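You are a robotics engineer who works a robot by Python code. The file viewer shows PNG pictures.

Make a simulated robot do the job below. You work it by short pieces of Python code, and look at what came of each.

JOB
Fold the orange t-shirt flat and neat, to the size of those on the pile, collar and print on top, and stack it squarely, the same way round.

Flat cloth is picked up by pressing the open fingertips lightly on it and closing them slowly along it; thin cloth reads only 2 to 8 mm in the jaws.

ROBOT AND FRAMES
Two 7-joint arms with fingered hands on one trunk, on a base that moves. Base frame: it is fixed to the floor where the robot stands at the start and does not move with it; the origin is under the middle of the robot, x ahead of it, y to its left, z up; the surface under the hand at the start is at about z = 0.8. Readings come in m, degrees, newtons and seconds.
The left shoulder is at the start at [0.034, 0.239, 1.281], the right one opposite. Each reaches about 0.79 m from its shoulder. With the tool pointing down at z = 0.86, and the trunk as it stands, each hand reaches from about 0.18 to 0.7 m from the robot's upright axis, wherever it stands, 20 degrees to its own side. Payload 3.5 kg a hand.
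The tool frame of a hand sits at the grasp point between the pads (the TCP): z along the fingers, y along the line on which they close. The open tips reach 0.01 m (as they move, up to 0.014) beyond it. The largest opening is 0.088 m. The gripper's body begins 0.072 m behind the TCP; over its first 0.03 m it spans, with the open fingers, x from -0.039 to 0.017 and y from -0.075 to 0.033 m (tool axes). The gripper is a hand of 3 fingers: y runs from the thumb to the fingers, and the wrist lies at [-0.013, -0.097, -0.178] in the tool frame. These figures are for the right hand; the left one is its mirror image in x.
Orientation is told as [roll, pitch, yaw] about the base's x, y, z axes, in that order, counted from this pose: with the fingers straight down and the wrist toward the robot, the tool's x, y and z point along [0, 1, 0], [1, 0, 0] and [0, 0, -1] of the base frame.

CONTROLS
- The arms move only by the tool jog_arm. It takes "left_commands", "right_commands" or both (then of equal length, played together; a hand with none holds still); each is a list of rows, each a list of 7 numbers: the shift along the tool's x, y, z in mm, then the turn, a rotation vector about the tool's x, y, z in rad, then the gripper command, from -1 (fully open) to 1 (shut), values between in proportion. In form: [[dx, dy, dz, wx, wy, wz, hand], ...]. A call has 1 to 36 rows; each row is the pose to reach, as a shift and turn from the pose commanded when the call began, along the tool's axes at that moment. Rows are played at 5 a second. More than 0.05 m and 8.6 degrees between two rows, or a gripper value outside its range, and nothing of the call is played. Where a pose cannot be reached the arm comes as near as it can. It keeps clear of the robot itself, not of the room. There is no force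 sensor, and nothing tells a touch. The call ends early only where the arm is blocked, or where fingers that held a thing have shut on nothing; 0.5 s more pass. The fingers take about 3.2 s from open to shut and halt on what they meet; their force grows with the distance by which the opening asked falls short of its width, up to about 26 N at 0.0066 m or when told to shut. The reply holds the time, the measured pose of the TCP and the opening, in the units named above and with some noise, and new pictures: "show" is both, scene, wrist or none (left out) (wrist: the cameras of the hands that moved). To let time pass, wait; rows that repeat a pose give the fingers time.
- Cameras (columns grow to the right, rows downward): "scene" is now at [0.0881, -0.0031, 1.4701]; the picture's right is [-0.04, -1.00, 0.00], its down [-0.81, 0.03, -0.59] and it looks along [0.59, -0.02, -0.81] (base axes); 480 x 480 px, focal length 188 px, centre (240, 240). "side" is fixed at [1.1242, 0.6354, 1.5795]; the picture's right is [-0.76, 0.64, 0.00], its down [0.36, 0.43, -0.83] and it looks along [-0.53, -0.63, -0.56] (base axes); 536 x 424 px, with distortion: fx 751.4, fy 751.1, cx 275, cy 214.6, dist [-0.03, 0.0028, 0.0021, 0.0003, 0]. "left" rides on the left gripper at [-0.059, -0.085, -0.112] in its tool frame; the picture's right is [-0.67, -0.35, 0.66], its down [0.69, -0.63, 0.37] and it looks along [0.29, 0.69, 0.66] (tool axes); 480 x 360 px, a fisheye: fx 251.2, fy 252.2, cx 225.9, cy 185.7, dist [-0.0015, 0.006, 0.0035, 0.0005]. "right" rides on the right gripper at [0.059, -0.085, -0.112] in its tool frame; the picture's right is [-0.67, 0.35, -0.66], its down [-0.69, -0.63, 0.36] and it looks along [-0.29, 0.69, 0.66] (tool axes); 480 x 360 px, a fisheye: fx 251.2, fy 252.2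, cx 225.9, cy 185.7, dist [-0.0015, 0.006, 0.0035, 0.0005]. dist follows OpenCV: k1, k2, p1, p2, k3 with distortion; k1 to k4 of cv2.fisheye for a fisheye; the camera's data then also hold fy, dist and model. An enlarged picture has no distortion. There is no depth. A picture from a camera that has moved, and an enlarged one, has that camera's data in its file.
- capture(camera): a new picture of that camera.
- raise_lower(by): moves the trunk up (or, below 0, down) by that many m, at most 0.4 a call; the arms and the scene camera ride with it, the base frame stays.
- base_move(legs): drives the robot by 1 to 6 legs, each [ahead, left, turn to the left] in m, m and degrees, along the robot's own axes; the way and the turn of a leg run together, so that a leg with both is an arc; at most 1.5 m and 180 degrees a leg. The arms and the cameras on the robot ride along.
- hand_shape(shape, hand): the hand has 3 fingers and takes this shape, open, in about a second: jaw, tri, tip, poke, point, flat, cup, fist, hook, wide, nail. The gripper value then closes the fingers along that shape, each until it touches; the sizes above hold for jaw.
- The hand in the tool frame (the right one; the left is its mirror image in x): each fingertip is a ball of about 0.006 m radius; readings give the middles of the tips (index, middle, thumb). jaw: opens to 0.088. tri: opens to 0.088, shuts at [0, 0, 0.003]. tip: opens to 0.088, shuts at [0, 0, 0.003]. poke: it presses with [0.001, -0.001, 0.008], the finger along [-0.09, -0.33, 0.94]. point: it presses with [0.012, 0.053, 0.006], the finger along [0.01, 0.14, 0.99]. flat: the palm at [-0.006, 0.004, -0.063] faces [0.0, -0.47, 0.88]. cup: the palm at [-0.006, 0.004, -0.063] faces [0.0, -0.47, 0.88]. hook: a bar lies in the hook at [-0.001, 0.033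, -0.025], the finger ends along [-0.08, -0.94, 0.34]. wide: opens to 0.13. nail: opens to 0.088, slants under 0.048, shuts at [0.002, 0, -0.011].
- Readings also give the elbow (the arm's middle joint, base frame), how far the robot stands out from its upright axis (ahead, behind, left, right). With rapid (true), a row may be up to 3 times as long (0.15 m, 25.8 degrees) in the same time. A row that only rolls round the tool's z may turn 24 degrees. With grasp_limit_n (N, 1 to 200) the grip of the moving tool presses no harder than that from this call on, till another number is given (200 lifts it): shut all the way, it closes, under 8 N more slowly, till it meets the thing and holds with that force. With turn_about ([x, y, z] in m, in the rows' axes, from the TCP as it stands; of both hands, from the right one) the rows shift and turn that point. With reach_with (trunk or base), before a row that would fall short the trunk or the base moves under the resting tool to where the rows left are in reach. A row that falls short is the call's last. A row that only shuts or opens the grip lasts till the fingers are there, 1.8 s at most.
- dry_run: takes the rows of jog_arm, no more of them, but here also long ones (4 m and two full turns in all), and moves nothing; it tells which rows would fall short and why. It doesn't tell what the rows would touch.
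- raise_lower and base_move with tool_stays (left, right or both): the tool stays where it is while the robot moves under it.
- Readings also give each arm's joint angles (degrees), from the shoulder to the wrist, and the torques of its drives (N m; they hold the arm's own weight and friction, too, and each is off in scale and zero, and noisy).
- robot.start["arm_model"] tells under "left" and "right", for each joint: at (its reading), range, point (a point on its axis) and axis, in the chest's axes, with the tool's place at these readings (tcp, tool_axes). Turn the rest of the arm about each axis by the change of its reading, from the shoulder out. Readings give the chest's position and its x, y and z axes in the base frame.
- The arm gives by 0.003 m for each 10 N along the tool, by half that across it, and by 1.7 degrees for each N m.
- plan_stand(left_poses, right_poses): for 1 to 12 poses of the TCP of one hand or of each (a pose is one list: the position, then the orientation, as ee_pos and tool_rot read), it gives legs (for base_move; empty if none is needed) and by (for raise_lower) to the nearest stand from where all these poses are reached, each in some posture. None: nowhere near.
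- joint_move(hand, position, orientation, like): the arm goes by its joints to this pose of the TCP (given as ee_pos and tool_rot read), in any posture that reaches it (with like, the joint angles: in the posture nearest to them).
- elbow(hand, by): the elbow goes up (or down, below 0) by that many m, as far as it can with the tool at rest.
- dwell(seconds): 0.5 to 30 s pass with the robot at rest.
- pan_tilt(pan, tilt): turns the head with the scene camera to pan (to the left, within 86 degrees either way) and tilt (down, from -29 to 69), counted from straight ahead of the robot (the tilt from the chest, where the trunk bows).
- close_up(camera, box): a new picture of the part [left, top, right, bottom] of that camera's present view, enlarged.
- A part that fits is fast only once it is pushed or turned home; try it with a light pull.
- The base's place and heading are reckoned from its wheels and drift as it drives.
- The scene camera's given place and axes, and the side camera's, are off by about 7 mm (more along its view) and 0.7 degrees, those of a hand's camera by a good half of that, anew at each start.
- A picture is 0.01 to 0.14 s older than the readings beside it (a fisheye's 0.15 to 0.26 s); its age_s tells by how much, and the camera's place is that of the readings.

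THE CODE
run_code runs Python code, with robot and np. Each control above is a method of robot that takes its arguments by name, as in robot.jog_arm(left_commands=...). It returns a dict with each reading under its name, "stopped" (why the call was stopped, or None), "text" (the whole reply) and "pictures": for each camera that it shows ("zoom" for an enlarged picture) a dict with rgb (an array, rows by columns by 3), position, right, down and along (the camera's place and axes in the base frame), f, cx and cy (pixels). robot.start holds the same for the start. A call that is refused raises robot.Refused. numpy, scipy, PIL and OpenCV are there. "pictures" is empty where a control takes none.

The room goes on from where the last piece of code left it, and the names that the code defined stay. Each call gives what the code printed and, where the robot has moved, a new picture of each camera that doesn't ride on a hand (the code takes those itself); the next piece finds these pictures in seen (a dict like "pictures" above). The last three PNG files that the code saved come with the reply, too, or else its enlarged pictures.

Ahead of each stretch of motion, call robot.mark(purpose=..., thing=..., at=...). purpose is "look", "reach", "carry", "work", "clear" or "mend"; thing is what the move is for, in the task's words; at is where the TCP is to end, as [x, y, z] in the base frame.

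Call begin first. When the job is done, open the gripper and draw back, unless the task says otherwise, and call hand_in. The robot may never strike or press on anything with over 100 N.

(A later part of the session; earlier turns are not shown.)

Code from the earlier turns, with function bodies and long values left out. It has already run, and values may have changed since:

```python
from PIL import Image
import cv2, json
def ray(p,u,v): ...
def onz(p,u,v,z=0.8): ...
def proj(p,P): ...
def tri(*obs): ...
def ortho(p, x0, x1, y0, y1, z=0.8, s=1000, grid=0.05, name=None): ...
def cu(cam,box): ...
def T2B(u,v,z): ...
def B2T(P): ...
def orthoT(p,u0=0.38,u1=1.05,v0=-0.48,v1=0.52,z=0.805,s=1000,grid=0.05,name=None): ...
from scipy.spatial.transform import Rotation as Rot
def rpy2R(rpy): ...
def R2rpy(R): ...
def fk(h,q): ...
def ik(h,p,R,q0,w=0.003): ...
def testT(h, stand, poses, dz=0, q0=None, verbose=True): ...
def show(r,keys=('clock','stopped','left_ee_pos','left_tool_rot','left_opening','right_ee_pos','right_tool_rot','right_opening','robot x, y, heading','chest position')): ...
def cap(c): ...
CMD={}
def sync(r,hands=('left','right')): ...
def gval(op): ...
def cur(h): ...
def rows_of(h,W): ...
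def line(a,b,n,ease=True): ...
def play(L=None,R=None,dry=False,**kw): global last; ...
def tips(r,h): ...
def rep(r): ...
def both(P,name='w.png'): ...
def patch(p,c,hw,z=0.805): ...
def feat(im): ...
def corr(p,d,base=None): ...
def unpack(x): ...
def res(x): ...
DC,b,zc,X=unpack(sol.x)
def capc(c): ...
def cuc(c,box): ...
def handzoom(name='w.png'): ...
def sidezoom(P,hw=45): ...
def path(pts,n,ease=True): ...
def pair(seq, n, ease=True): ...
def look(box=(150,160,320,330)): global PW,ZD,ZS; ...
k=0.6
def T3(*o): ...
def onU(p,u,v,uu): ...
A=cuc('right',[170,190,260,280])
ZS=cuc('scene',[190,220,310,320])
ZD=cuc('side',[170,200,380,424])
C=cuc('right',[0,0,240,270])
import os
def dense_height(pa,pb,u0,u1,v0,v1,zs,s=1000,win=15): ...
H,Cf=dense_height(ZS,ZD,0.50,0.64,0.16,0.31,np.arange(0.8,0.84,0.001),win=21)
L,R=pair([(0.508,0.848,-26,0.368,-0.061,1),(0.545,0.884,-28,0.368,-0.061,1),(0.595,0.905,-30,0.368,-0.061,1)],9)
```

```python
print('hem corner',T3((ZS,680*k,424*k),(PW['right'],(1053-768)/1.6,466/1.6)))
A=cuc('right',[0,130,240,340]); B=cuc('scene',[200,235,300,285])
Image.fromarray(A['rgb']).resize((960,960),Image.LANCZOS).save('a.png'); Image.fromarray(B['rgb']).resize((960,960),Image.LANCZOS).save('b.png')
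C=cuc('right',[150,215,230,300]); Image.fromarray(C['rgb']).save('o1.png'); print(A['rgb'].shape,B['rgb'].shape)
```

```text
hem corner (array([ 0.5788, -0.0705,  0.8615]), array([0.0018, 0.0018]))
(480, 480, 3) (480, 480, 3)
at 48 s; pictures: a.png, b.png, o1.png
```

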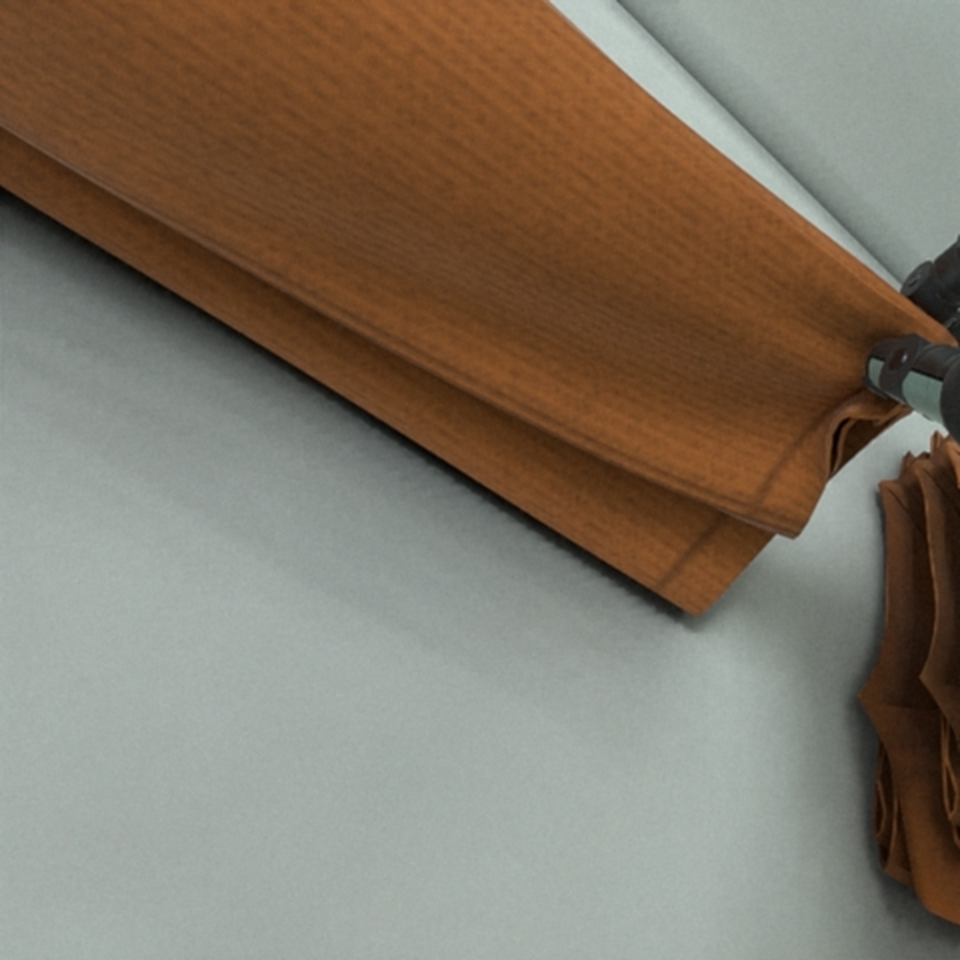

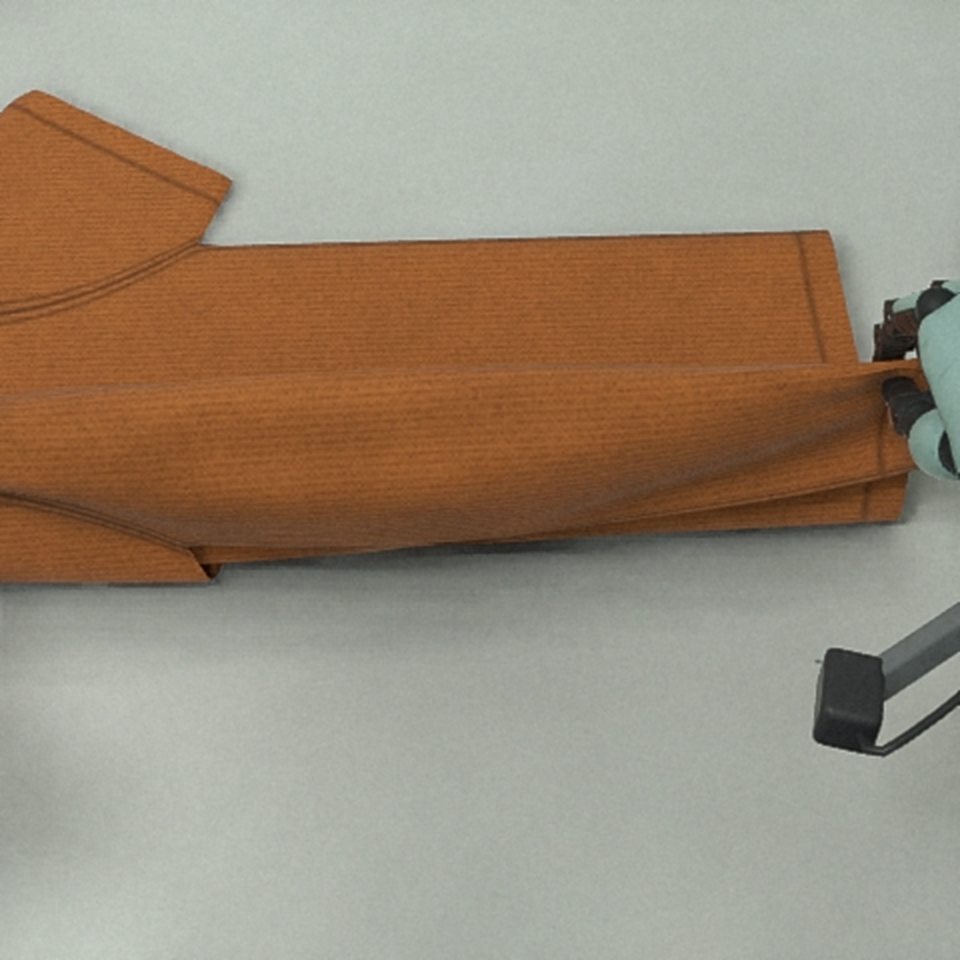

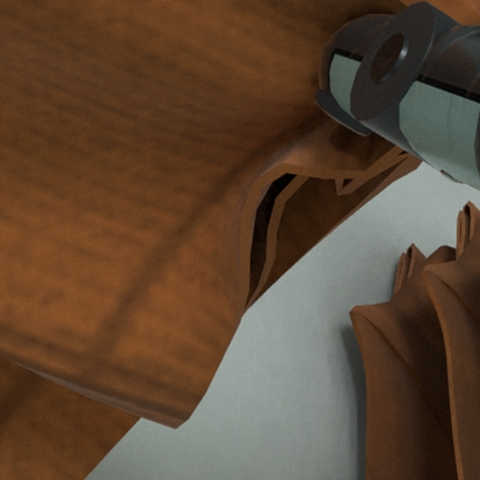

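```python
def curve3(pa,ptsA,pb,ptsB,sa=0.5,sb=0.5):
    ptsB=np.array(ptsB,float)*sb; t=np.linspace(0,len(ptsB)-1,400); Bc=np.stack([np.interp(t,np.arange(len(ptsB)),ptsB[:,i]) for i in (0,1)],1)
    for a in ptsA:
        best=min((tri((pa,a[0]*sa,a[1]*sa),(pb,*b)) for b in Bc),key=lambda x:x[1][0])
        print(a,B2T(best[0]),round(best[1][0],4))
curve3(A,[(0,127),(200,245),(400,365),(600,462),(750,520),(797,537)],B,[(190,548),(400,546),(560,530),(700,507),(850,480),(915,470)])
print('body foot',[B2T(onz(B,x/2,y/2,0.812)) for x,y in [(900,522),(600,537),(230,563),(100,582)]])
print('armpit',T3((B,190/2,548/2),(PW['left'],767/1.6,237/1.6)))
```

```text
(0, 127) [0.5833 0.1005 0.8198] 0.0
(200, 245) [0.5845 0.0649 0.8222] 0.0
(400, 365) [0.5928 0.023  0.8172] 0.0
(600, 462) [ 0.5969 -0.029   0.8247] 0.0002
(750, 520) [ 0.5944 -0.0693  0.8412] 0.0
(797, 537) [ 0.5897 -0.0782  0.8508] 0.0015
body foot [array([ 0.5883, -0.0796,  0.812 ]), array([0.5863, 0.0445, 0.812 ]), array([0.5806, 0.1956, 0.812 ]), array([0.5742, 0.2477, 0.812 ])]
armpit (array([0.5832, 0.2112, 0.8237]), array([0.0012, 0.0012]))
at 48 s; pictures: none, as the robot has not moved
```

```python
seqA=[(0.57,0.897,-32,0.369,-0.062,1),(0.548,0.888,-33,0.369,-0.062,1),(0.515,0.883,-33,0.369,-0.062,1)]
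seqB=[(0.485,0.875,-28,0.369,-0.062,1),(0.465,0.86,-22,0.369,-0.062,1),(0.452,0.838,-17,0.369,-0.062,1),(0.445,0.817,-15,0.369,-0.062,1)]
L,R=pair(seqA+seqB,20); play(L,R,dry=True)
L,R=pair(seqA,8)
robot.mark(purpose='mend',thing='orange t-shirt',at=T2B(0.445,0.369,0.817).tolist())
r=play(L,R)
def look2():
    global A,B,C
    A=cuc('right',[0,130,240,340]); B=cuc('scene',[165,215,315,325]); C=cuc('left',[230,100,480,340])
    Image.fromarray(np.hstack([C['rgb'],A['rgb']])).resize((1600,800),Image.LANCZOS).save('a.png'); Image.fromarray(B['rgb']).resize((960,960),Image.LANCZOS).save('b.png')
look2()
```

```text
every row is in reach
left fingertips at the last pose, as now bent (base frame): [[0.552, 0.177, 0.818], [0.556, 0.192, 0.818], [0.541, 0.185, 0.816]]
right fingertips at the last pose, as now bent (base frame): [[0.406, -0.216, 0.818], [0.39, -0.226, 0.818], [0.393, -0.213, 0.818]]
t 52.3 stopped None
left T [0.5136 0.3687 0.8846] d(mm) [-1.4 -0.3  1.6] rpy [ -0.2 -33.    0.1] open 0.0022 tq [1.11, 2.2, 0.88, 5.92, -0.15, 0.35, 0.02]
    tips [[-0.0058, 0.0083, 0.0027], [0.0097, 0.0065, 0.002], [-0.0023, -0.0049, 0.0005]] q [-22.9, 21.2, -21.8, 121.2, -26.3, -34.8, 58.7]
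right T [ 0.5134 -0.0616  0.8843] d(mm) [-1.6  0.4  1.3] rpy [  0.1 -32.9  -0.2] open 0.0006 tq [0.37, 1.13, 1.04, 4.72, -0.17, 0.27, -0.01]
    tips [[0.0062, 0.0121, 0.0038], [-0.0093, 0.0022, 0.0009], [0.0034, 0.0002, 0.0012]] q [-23.5, 18.0, -20.8, 121.0, -24.7, -33.5, 53.5]
at 52 s; pictures: scene, side, a.png, b.png
```

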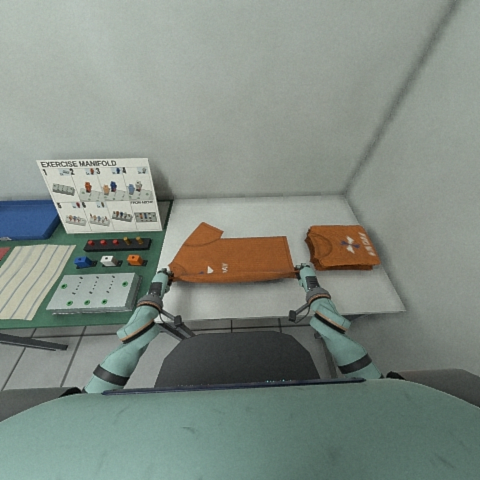

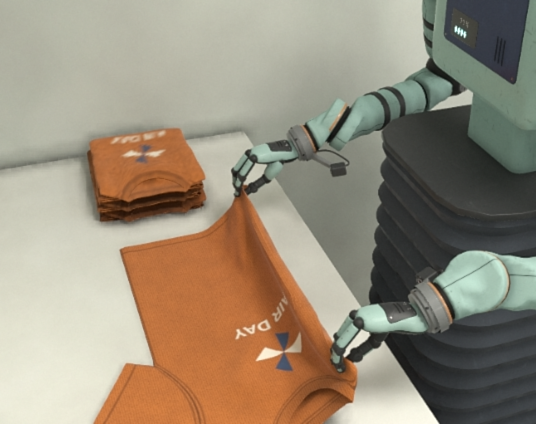

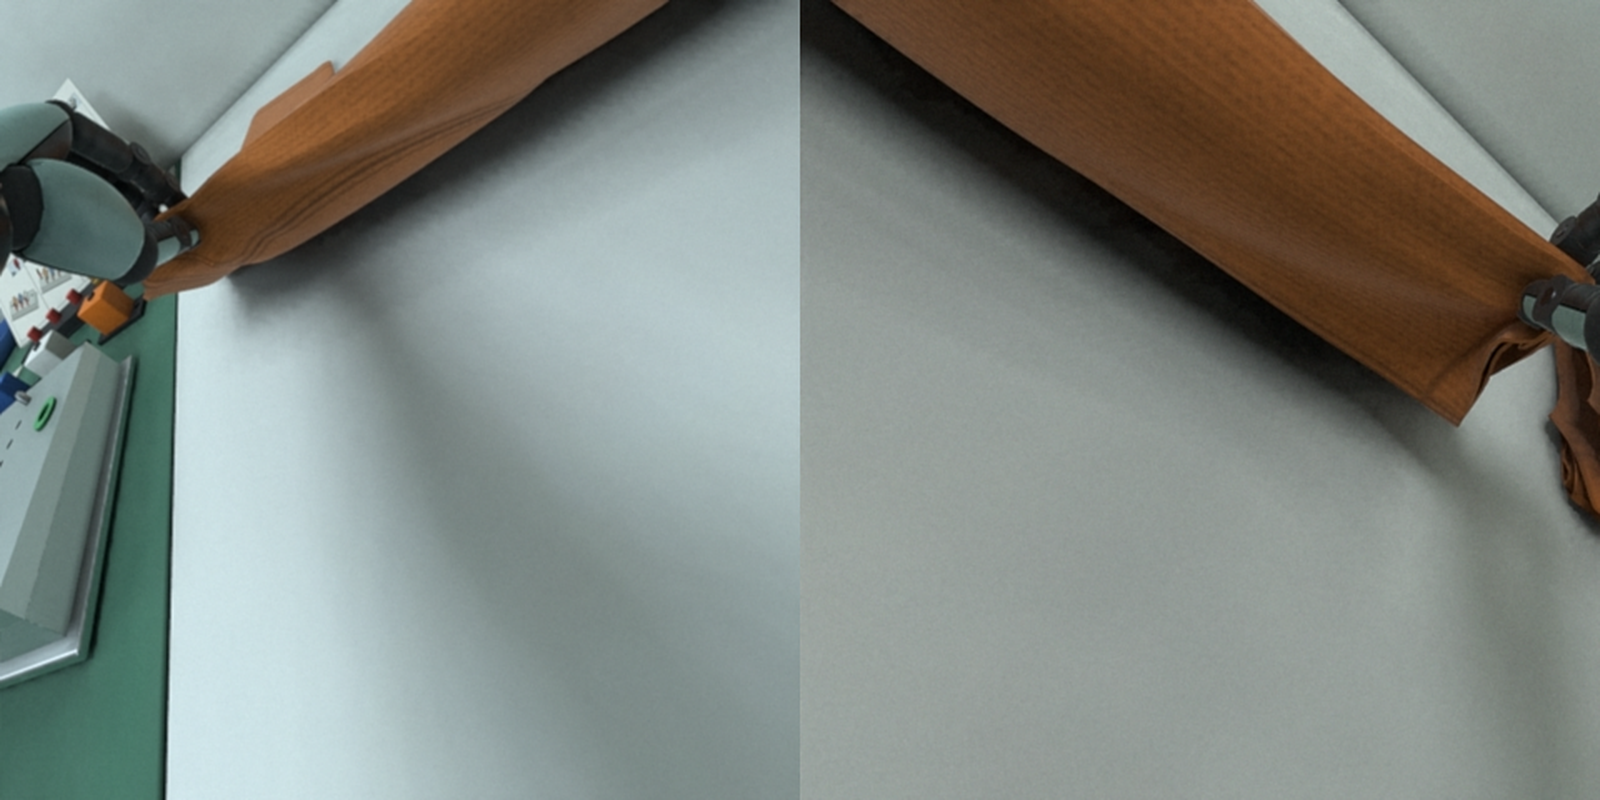

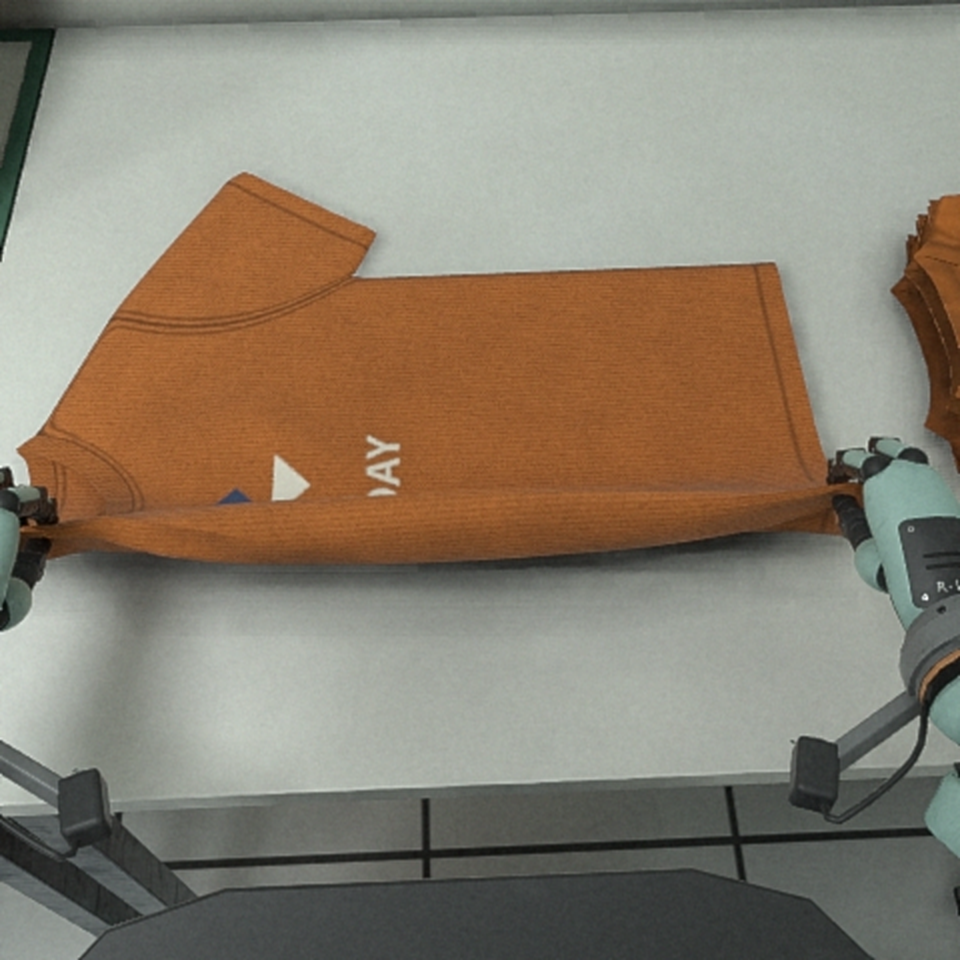

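```python
print('corner',T3((A,395,256),(B,840/2,535/2)))
for z in (0.82,0.83,0.84): print(z,B2T(onz(A,395,256,z)),B2T(onz(A,(1300-800)*.6,322*.6,z-0.015)))
D=cuc('right',[140,205,230,300]); Image.fromarray(D['rgb']).save('o1.png')
D=sidezoom((0.52,-0.058,0.87),32); Image.fromarray(D['rgb']).save('o2.png')
```

```text
corner (array([ 0.5194, -0.0734,  0.8288]), array([0.0028, 0.0028]))
0.82 [ 0.5308 -0.0824  0.82  ] [ 0.5433 -0.0163  0.805 ]
0.83 [ 0.5174 -0.0754  0.83  ] [ 0.5304 -0.0152  0.815 ]
0.84 [ 0.504  -0.0684  0.84  ] [ 0.5176 -0.0142  0.825 ]
at 52 s; pictures: o1.png, o2.png
```

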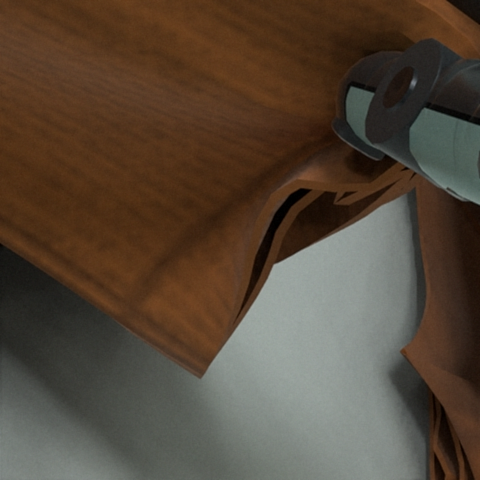

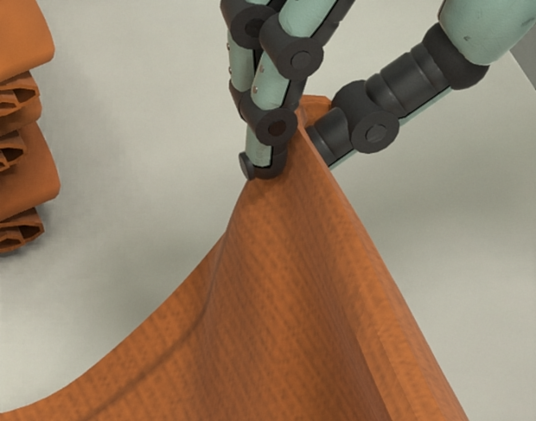

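```python
sd=corr(seen['side'],DC['side'])
for a in [(690,870),(812,900),(222,890)]:
    for b in [(386,121),(380,137),(375,200),(400,212)]:
        X,e=T3((B,a[0]/2,a[1]/2),(sd,*b))
        if e[0]<0.012: print(a,b,X,e)
for z in (0.88,0.92): print(z,[B2T(onz(B,x/2,y/2,z))[:2] for x,y in [(105,930),(222,890),(690,870),(812,900),(875,960)]])
def campos(h,w):
    s=1 if h=='right' else -1
    return np.array(w[:3])+rpy2R(w[3:6])@np.array([0.059*s,-0.085,-0.112])
seqB=[(0.505,0.868,-33,0.369,-0.062,1),(0.493,0.857,-32,0.369,-0.062,1),(0.468,0.850,-26,0.369,-0.062,1),(0.449,0.836,-18,0.369,-0.062,1),(0.440,0.817,-14,0.369,-0.062,1)]
L,R=pair(seqB,11); play(L,R,dry=True)
for a,b in zip(L,R): print(campos('left',a),campos('right',b))
```

```text
(690, 870) (386, 121) [0.3149 0.0756 1.0556] [0.0059 0.0059]
(690, 870) (380, 137) [0.32   0.0706 1.0262] [0.0059 0.0059]
(690, 870) (375, 200) [0.3282 0.0597 0.9104] [0.0084 0.0084]
(812, 900) (386, 121) [0.3019 0.0385 1.0382] [0.0008 0.0008]
(812, 900) (380, 137) [0.3063 0.0306 1.0064] [0.0012 0.0012]
0.88 [array([0.327 , 0.3076]), array([0.3408, 0.258 ]), array([0.3403, 0.0493]), array([ 0.326 , -0.0029]), array([ 0.3017, -0.0253])]
0.92 [array([0.321 , 0.2969]), array([0.3338, 0.2507]), array([0.3334, 0.0561]), array([0.3201, 0.0074]), array([ 0.2974, -0.0134])]
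every row is in reach
left fingertips at the last pose, as now bent (base frame): [[0.548, 0.178, 0.818], [0.551, 0.194, 0.818], [0.537, 0.187, 0.816]]
right fingertips at the last pose, as now bent (base frame): [[0.401, -0.214, 0.818], [0.386, -0.224, 0.818], [0.388, -0.212, 0.818]]
[0.3791 0.31   0.9243] [ 0.3791 -0.003   0.9243]
[0.3736 0.31   0.9166] [ 0.3736 -0.003   0.9166]
[0.3662 0.31   0.9093] [ 0.3662 -0.003   0.9093]
[0.3577 0.31   0.9068] [ 0.3577 -0.003   0.9068]
[0.3489 0.31   0.91  ] [ 0.3489 -0.003   0.91  ]
[0.3418 0.31   0.9137] [ 0.3418 -0.003   0.9137]
[0.337  0.31   0.9162] [ 0.337  -0.003   0.9162]
[0.3341 0.31   0.9167] [ 0.3341 -0.003   0.9167]
[0.3322 0.31   0.914 ] [ 0.3322 -0.003   0.914 ]
[0.331  0.31   0.9095] [ 0.331  -0.003   0.9095]
[0.3304 0.31   0.9051] [ 0.3304 -0.003   0.9051]
at 52 s; pictures: scene, side
```

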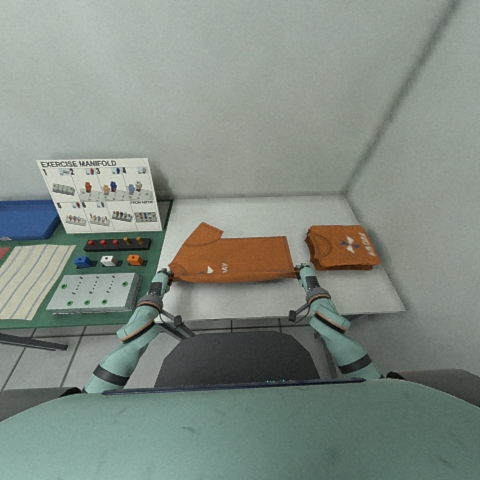

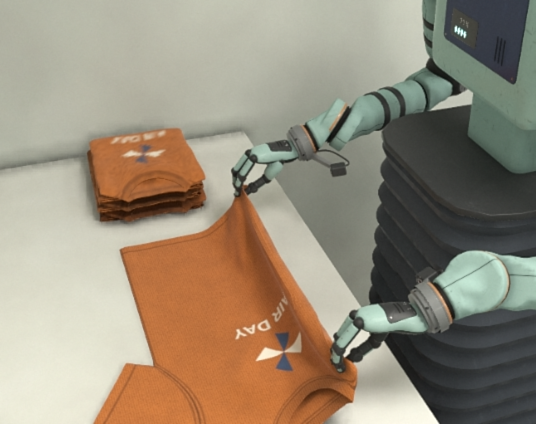

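```python
L,R=pair([(0.506,0.866,-33,0.369,-0.062,1),(0.492,0.853,-33,0.369,-0.062,1)],4)
r=play(L,R)
def ride(r0,r1):
    # carry the commanded poses along with the base
    x0,y0,h0=r0['robot x, y, heading']; x1,y1,h1=r1['robot x, y, heading']
    Rb=Rot.from_euler('z',h1-h0,degrees=True).as_matrix()
    for h in CMD:
        p,Rr=CMD[h]; CMD[h]=(Rb@(p-[x0,y0,0])+[x1,y1,0],Rb@Rr)
r1=robot.base_move(legs=[[-0.04,0,0]]); ride(r,r1); last=r1; rep(r1); print(B2T(np.array(r1['robot x, y, heading'][:2]+[0])),r1['robot x, y, heading'])
look2()
```

```text
t 53.5 stopped None
left T [0.4901 0.3686 0.8548] d(mm) [-1.9 -0.4  1.8] rpy [ -0.2 -33.    0.1] open 0.0022 tq [0.47, 2.17, 0.5, 5.98, -0.11, 0.18, -0.01]
    tips [[-0.0058, 0.0083, 0.0027], [0.0097, 0.0065, 0.002], [-0.0023, -0.0049, 0.0005]] q [-27.8, 17.0, -20.3, 116.9, -36.5, -25.3, 60.0]
right T [ 0.4896 -0.0624  0.8547] d(mm) [-2.4 -0.4  1.7] rpy [  0.1 -33.   -0.1] open 0.0006 tq [-0.74, 0.81, 0.63, 4.89, -0.05, 0.18, -0.03]
    tips [[0.0062, 0.0121, 0.0038], [-0.0083, 0.003, 0.0012], [0.0034, 0.0002, 0.0012]] q [-28.4, 14.2, -19.3, 116.7, -34.2, -23.7, 54.2]
t 55.1 stopped None
left T [0.4473 0.3688 0.8556] d(mm) [-4.6  2.1  2.6] rpy [ -0.2 -33.1   0.1] open 0.0022 tq [0.48, 1.26, 1.37, 5.92, -0.18, 0.29, 0.01]
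    tips [[-0.0058, 0.0083, 0.0027], [0.0097, 0.0065, 0.002], [-0.0023, -0.0049, 0.0005]] q [-27.8, 17.1, -20.3, 116.9, -36.4, -25.4, 60.0]
right T [ 0.4471 -0.0622  0.8555] d(mm) [-4.9  2.1  2.5] rpy [  0.1 -33.1  -0.1] open 0.0006 tq [-0.56, 0.33, 0.74, 4.73, -0.13, 0.33, -0.01]
    tips [[0.0062, 0.0121, 0.0038], [-0.0083, 0.003, 0.0012], [0.0034, 0.0002, 0.0012]] q [-28.4, 14.2, -19.3, 116.8, -34.1, -23.8, 54.2]
[0.1183 0.1495 0.    ] [0.164, 0.0972, -21.0]
at 56 s; pictures: scene, side, a.png, b.png
```

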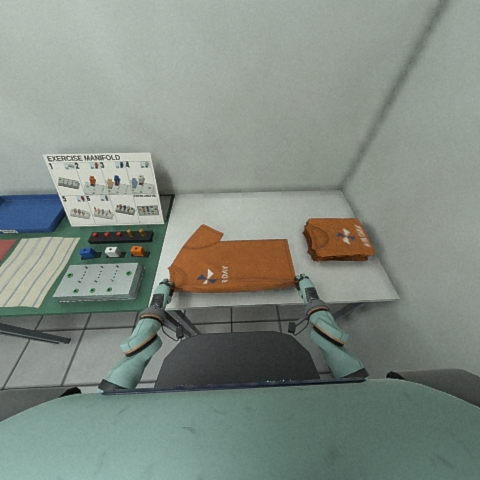

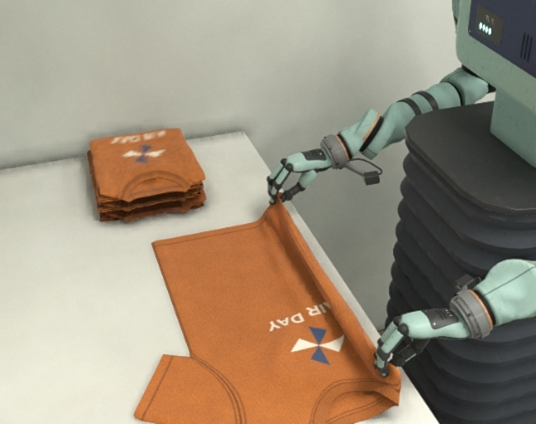

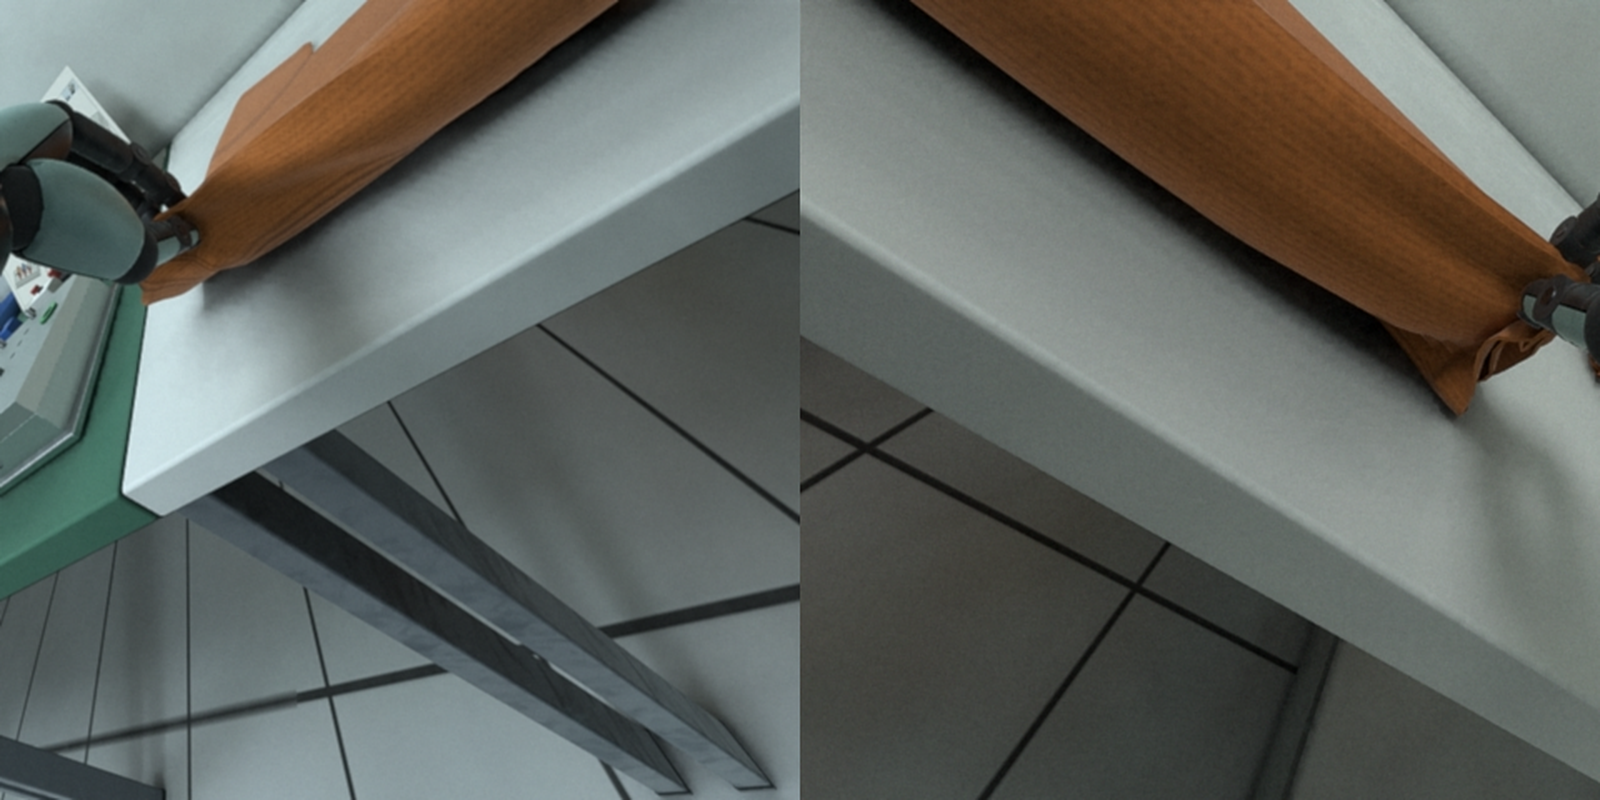

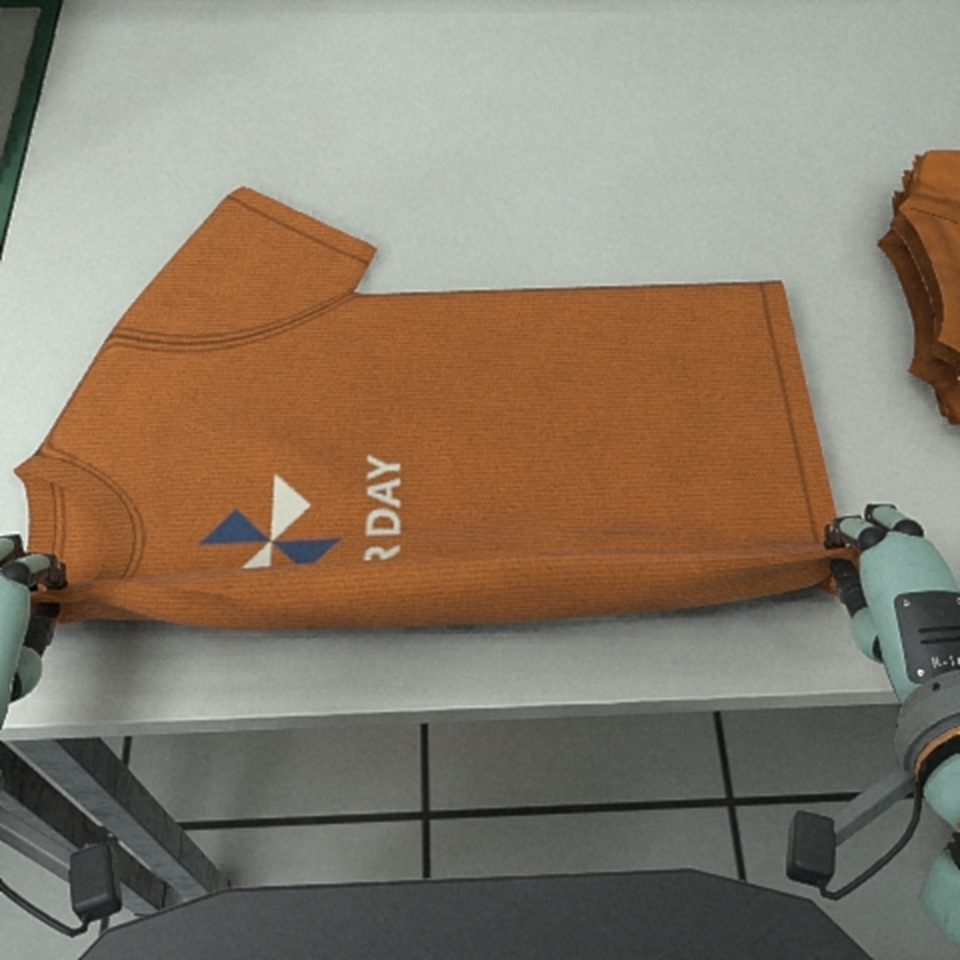

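```python
print('corner',T3((A,(1460-800)*.6,415*.6),(B,836/2,594/2)))
for z in (0.803,0.81,0.82): print(z,B2T(onz(A,396,249,z)),B2T(onz(A,(1380-800)*.6,320*.6,z)))
D=cuc('right',[130,195,230,300]); Image.fromarray(D['rgb']).resize((800,800),Image.LANCZOS).save('o1.png')
D=sidezoom((0.46,-0.058,0.84),32); Image.fromarray(D['rgb']).save('o2.png')
E=cuc('scene',[275,265,315,305]); Image.fromarray(E['rgb']).save('o3.png')
```

```text
corner (array([ 0.4547, -0.0711,  0.8034]), array([0.0023, 0.0023]))
0.803 [ 0.4551 -0.0739  0.803 ] [ 0.4688 -0.034   0.803 ]
0.81 [ 0.4454 -0.069   0.81  ] [ 0.4581 -0.0319  0.81  ]
0.82 [ 0.4314 -0.062   0.82  ] [ 0.4427 -0.0289  0.82  ]
at 58 s; pictures: o1.png, o2.png, o3.png
```

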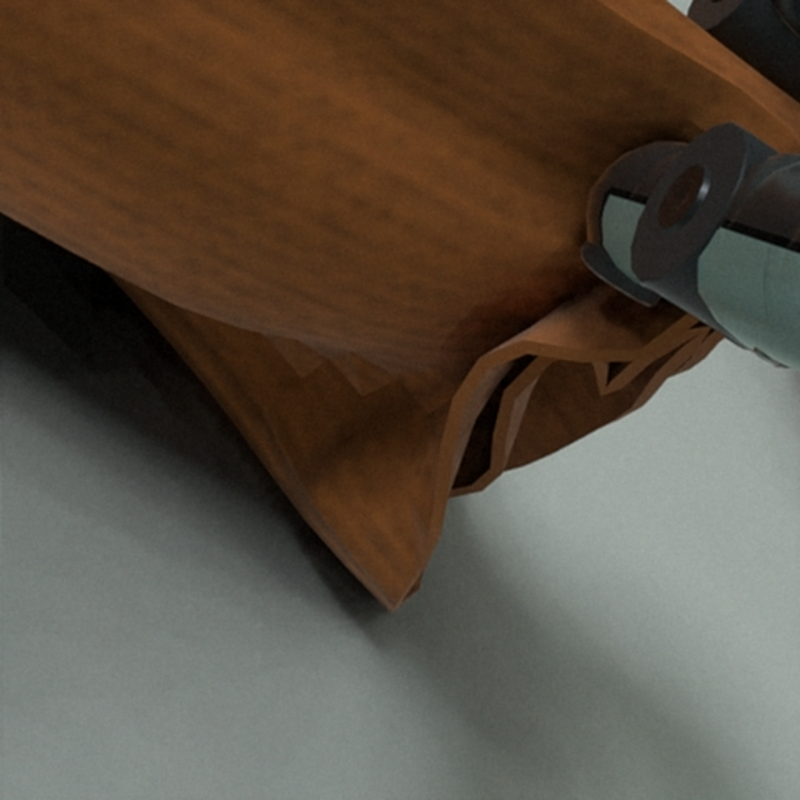

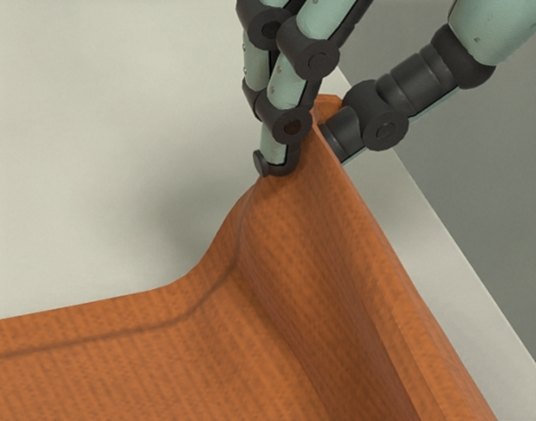

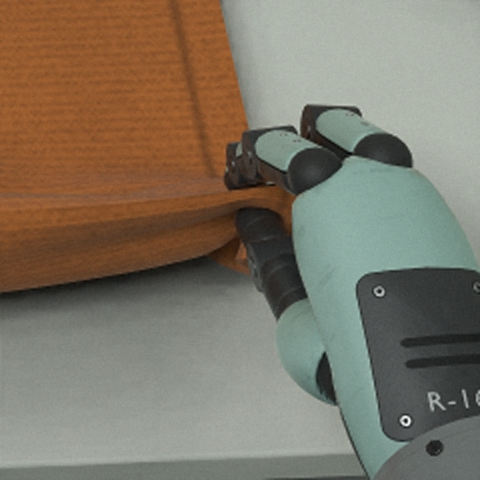

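```python
ZD=cuc('side',[130,180,420,424]); ZS=cuc('scene',[165,215,315,325])
orthoT(ZS,0.38,0.8,-0.15,0.45,z=0.807,s=1600,grid=0.02,name='o1.png'); orthoT(ZD,0.38,0.8,-0.15,0.45,z=0.807,s=1600,grid=0.02,name='o2.png')
D=cuc('side',[330,330,430,424]); Image.fromarray(D['rgb']).save('o3.png')
```

```text
at 58 s; pictures: o1.png, o2.png, o3.png
```

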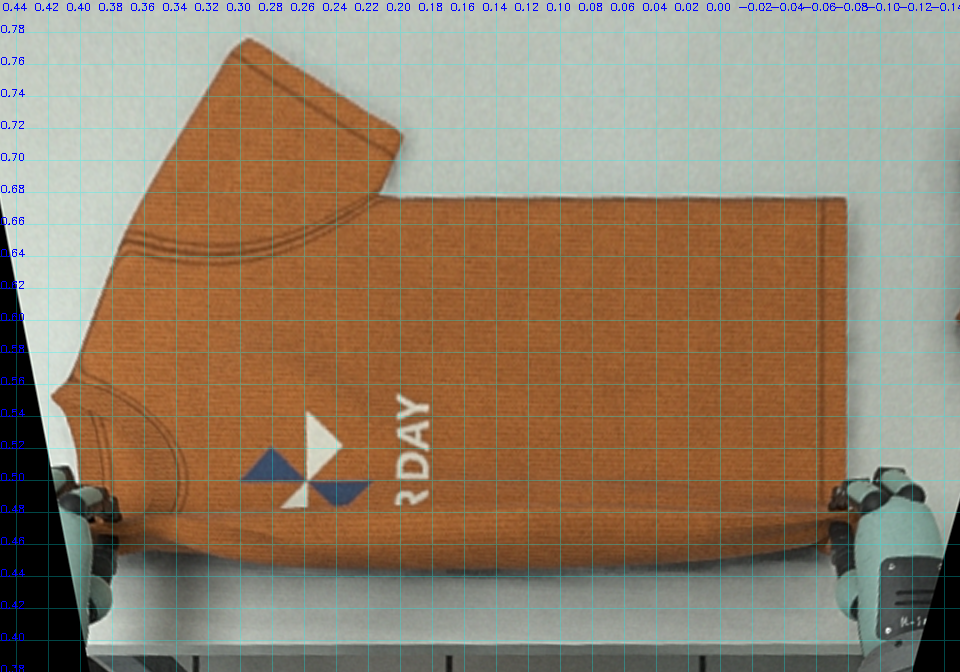

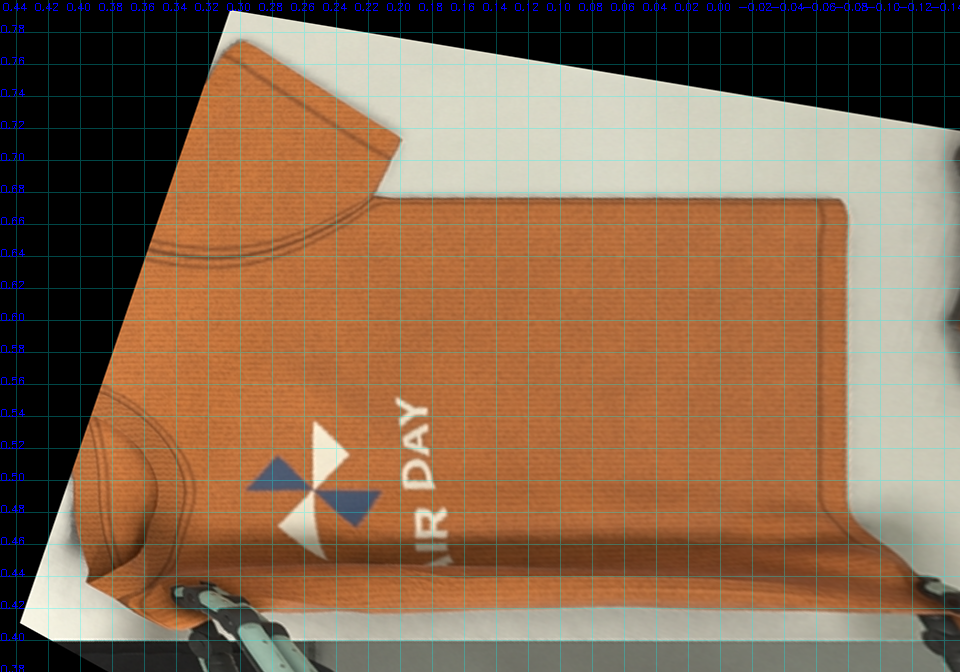

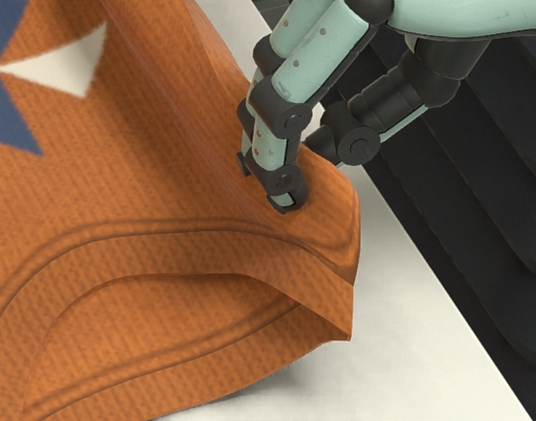

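```python
sync(last)
for h in CMD: CMD[h]=(CMD[h][0]+T2B(0.0015,0,-0.0018),CMD[h][1])
L,R=pair([(0.438,0.838,-27,0.369,-0.062,1),(0.428,0.816,-20,0.369,-0.062,1)],5)
robot.mark(purpose='work',thing='orange t-shirt',at=T2B(0.428,0.369,0.816).tolist())
for a,b in zip(L,R): print(campos('left',a),campos('right',b))
r=play(L,R)
g1=gval(0.036)
robot.mark(purpose='clear',thing='orange t-shirt',at=T2B(0.43,0.39,0.87).tolist())
L,R=pair([(0.428,0.819,-19,0.369,-0.062,g1)],2,ease=False)
r=play(L,R)
look2()
```

```text
[0.3143 0.31   0.901 ] [ 0.3142 -0.0031  0.9009]
[0.312  0.31   0.8998] [ 0.3119 -0.003   0.8997]
[0.3104 0.31   0.8975] [ 0.3104 -0.003   0.8975]
[0.3098 0.31   0.8946] [ 0.3098 -0.003   0.8946]
[0.3098 0.31   0.8922] [ 0.3098 -0.003   0.8922]
t 59.4 stopped None
left T [0.4288 0.369  0.8174] d(mm) [ 0.8 -0.   1.4] rpy [ -0. -20.   0.] open 0.0022 tq [0.48, 3.01, 0.82, 5.43, -0.17, 0.12, -0.02]
    tips [[-0.0054, 0.0075, 0.0032], [0.0097, 0.0065, 0.002], [-0.0012, -0.0054, 0.0022]] q [-24.5, 23.0, -24.7, 116.7, -17.4, -40.3, 56.6]
right T [ 0.429  -0.0618  0.8176] d(mm) [1.  0.2 1.6] rpy [  0.1 -20.   -0.3] open 0.0003 tq [-0.27, 1.78, 0.83, 4.65, -0.07, 0.14, -0.04]
    tips [[0.0049, 0.0124, 0.0041], [-0.0088, 0.0024, 0.0003], [0.0034, 0.0002, 0.0012]] q [-25.2, 19.9, -23.4, 116.5, -16.2, -39.4, 52.1]
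t 60.4 stopped None
left T [0.4285 0.3693 0.8199] d(mm) [0.5 0.3 0.9] rpy [  0.1 -18.8  -0. ] open 0.0328 tq [1.08, 3.16, 1.37, 5.27, -0.01, 0.27, 0.05]
    tips [[-0.0049, 0.0241, 0.0035], [0.0094, 0.0247, 0.003], [-0.0001, -0.025, 0.0032]] q [-24.0, 23.7, -24.9, 117.7, -14.5, -42.9, 55.9]
right T [ 0.4291 -0.0616  0.8201] d(mm) [1.1 0.4 1.1] rpy [  0.2 -18.8  -0.3] open 0.035 tq [-0.06, 1.67, 0.89, 4.76, -0.15, 0.29, 0.0]
    tips [[0.0053, 0.0249, 0.0026], [-0.0083, 0.0263, 0.0032], [-0.0009, -0.0254, 0.002]] q [-24.6, 20.6, -23.7, 117.5, -13.3, -42.1, 51.6]
at 60 s; pictures: scene, side, a.png, b.png
```

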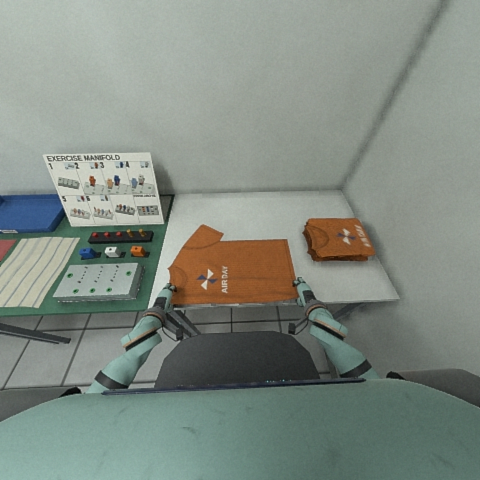

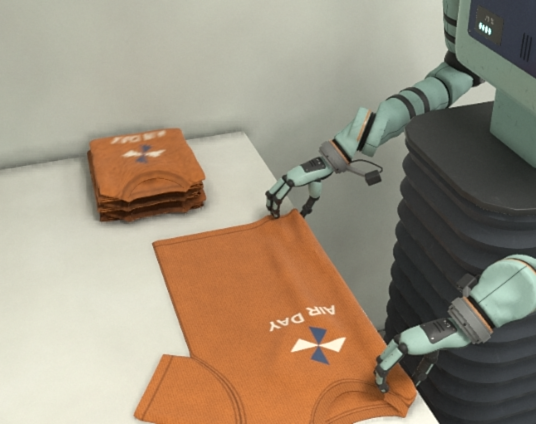

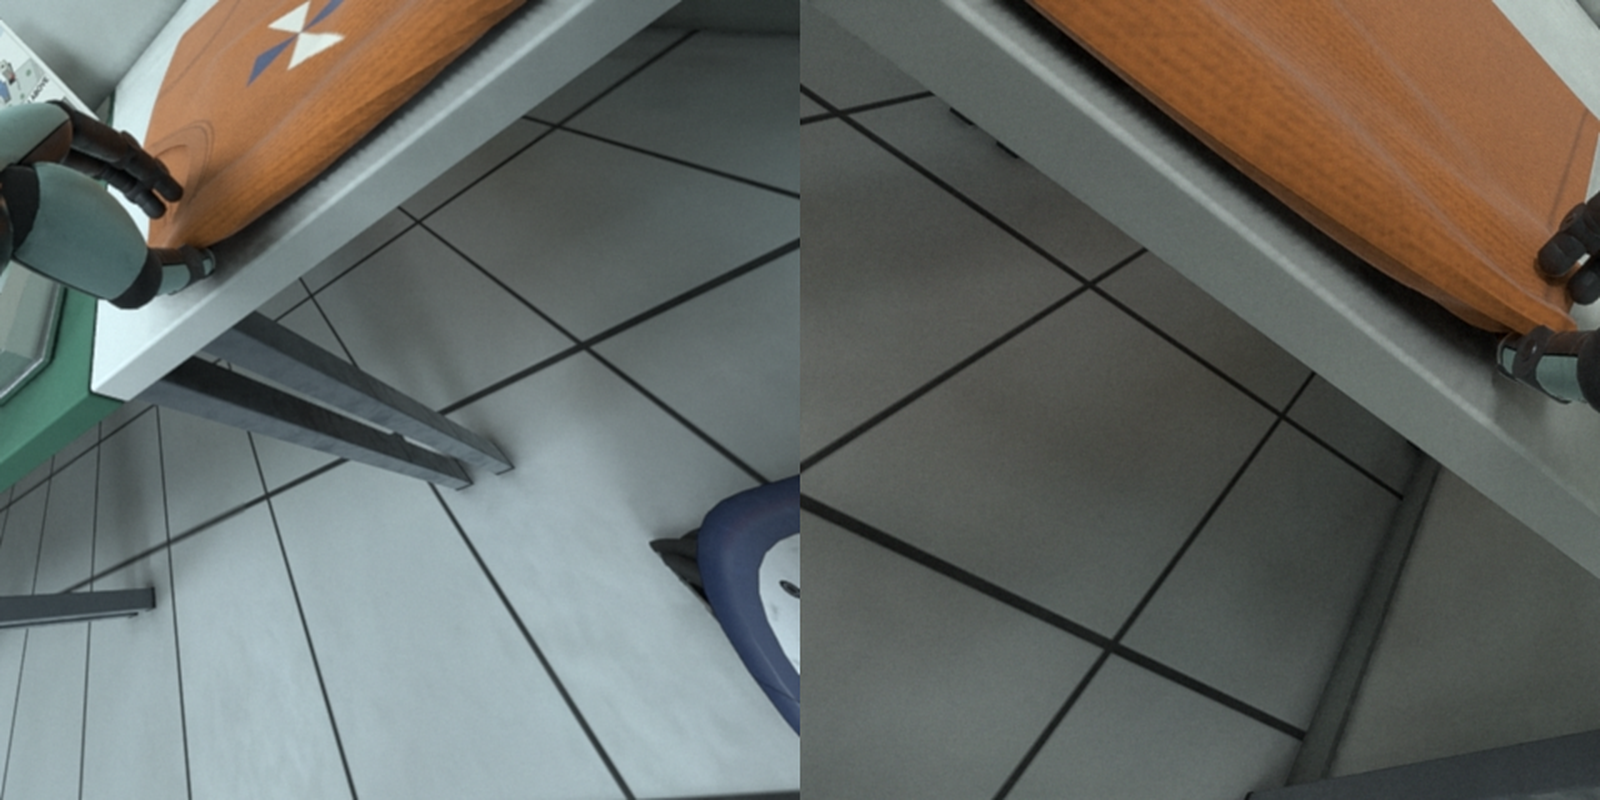

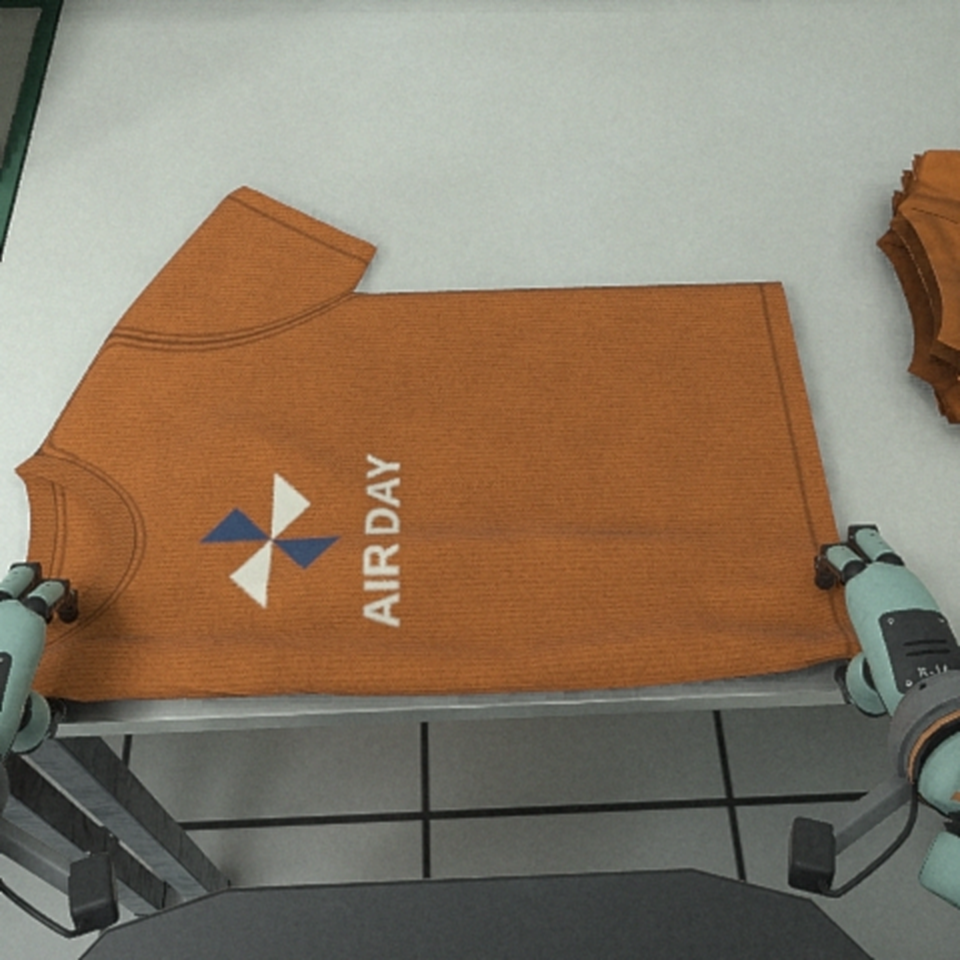

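```python
g2=gval(0.047)
robot.mark(purpose='reach',thing='orange t-shirt',at=T2B(0.591,0.364,0.81).tolist())
L,R=pair([(0.421,0.832,-14,0.380,-0.073,g1),(0.435,0.868,-8,0.384,-0.075,g1),(0.52,0.88,-2,0.372,-0.062,g2),(0.591,0.842,0,0.364,-0.053,g2)],12)
print(min(campos('right',b)[0] for b in R))
r=play(L,R)
ZD=cuc('side',[130,180,420,424]); ZS=cuc('scene',[165,215,315,325])
orthoT(ZS,0.36,0.8,-0.15,0.45,z=0.808,s=1600,grid=0.02,name='o1.png'); orthoT(ZD,0.36,0.8,-0.15,0.45,z=0.808,s=1600,grid=0.02,name='o2.png')
PW={c:capc(c) for c in ('left','right')}; both(PW)
```

```text
0.31001050504099353
t 63.9 stopped None
left T [0.5936 0.3643 0.8421] d(mm) [2.6 0.3 0.1] rpy [ 0.2  0.2 -0.1] open 0.0454 tq [8.65, 3.09, 2.51, 5.49, -0.11, 0.26, 0.08]
    tips [[-0.0057, 0.0295, 0.0031], [0.0092, 0.0289, 0.0027], [-0.0001, -0.0293, 0.0022]] q [14.1, 22.5, -21.0, 96.1, 30.4, -77.4, 50.4]
right T [ 0.5921 -0.053   0.842 ] d(mm) [ 1.1 -0.   0. ] rpy [0.1 0.  0.1] open 0.0451 tq [7.17, 1.97, 2.11, 4.67, -0.12, 0.27, 0.01]
    tips [[0.0045, 0.0292, 0.0023], [-0.0087, 0.0294, 0.0026], [-0.0013, -0.0291, 0.0021]] q [13.0, 18.1, -18.2, 96.1, 28.2, -78.2, 47.1]
at 64 s; pictures: scene, side, o1.png, o2.png, w.png
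```

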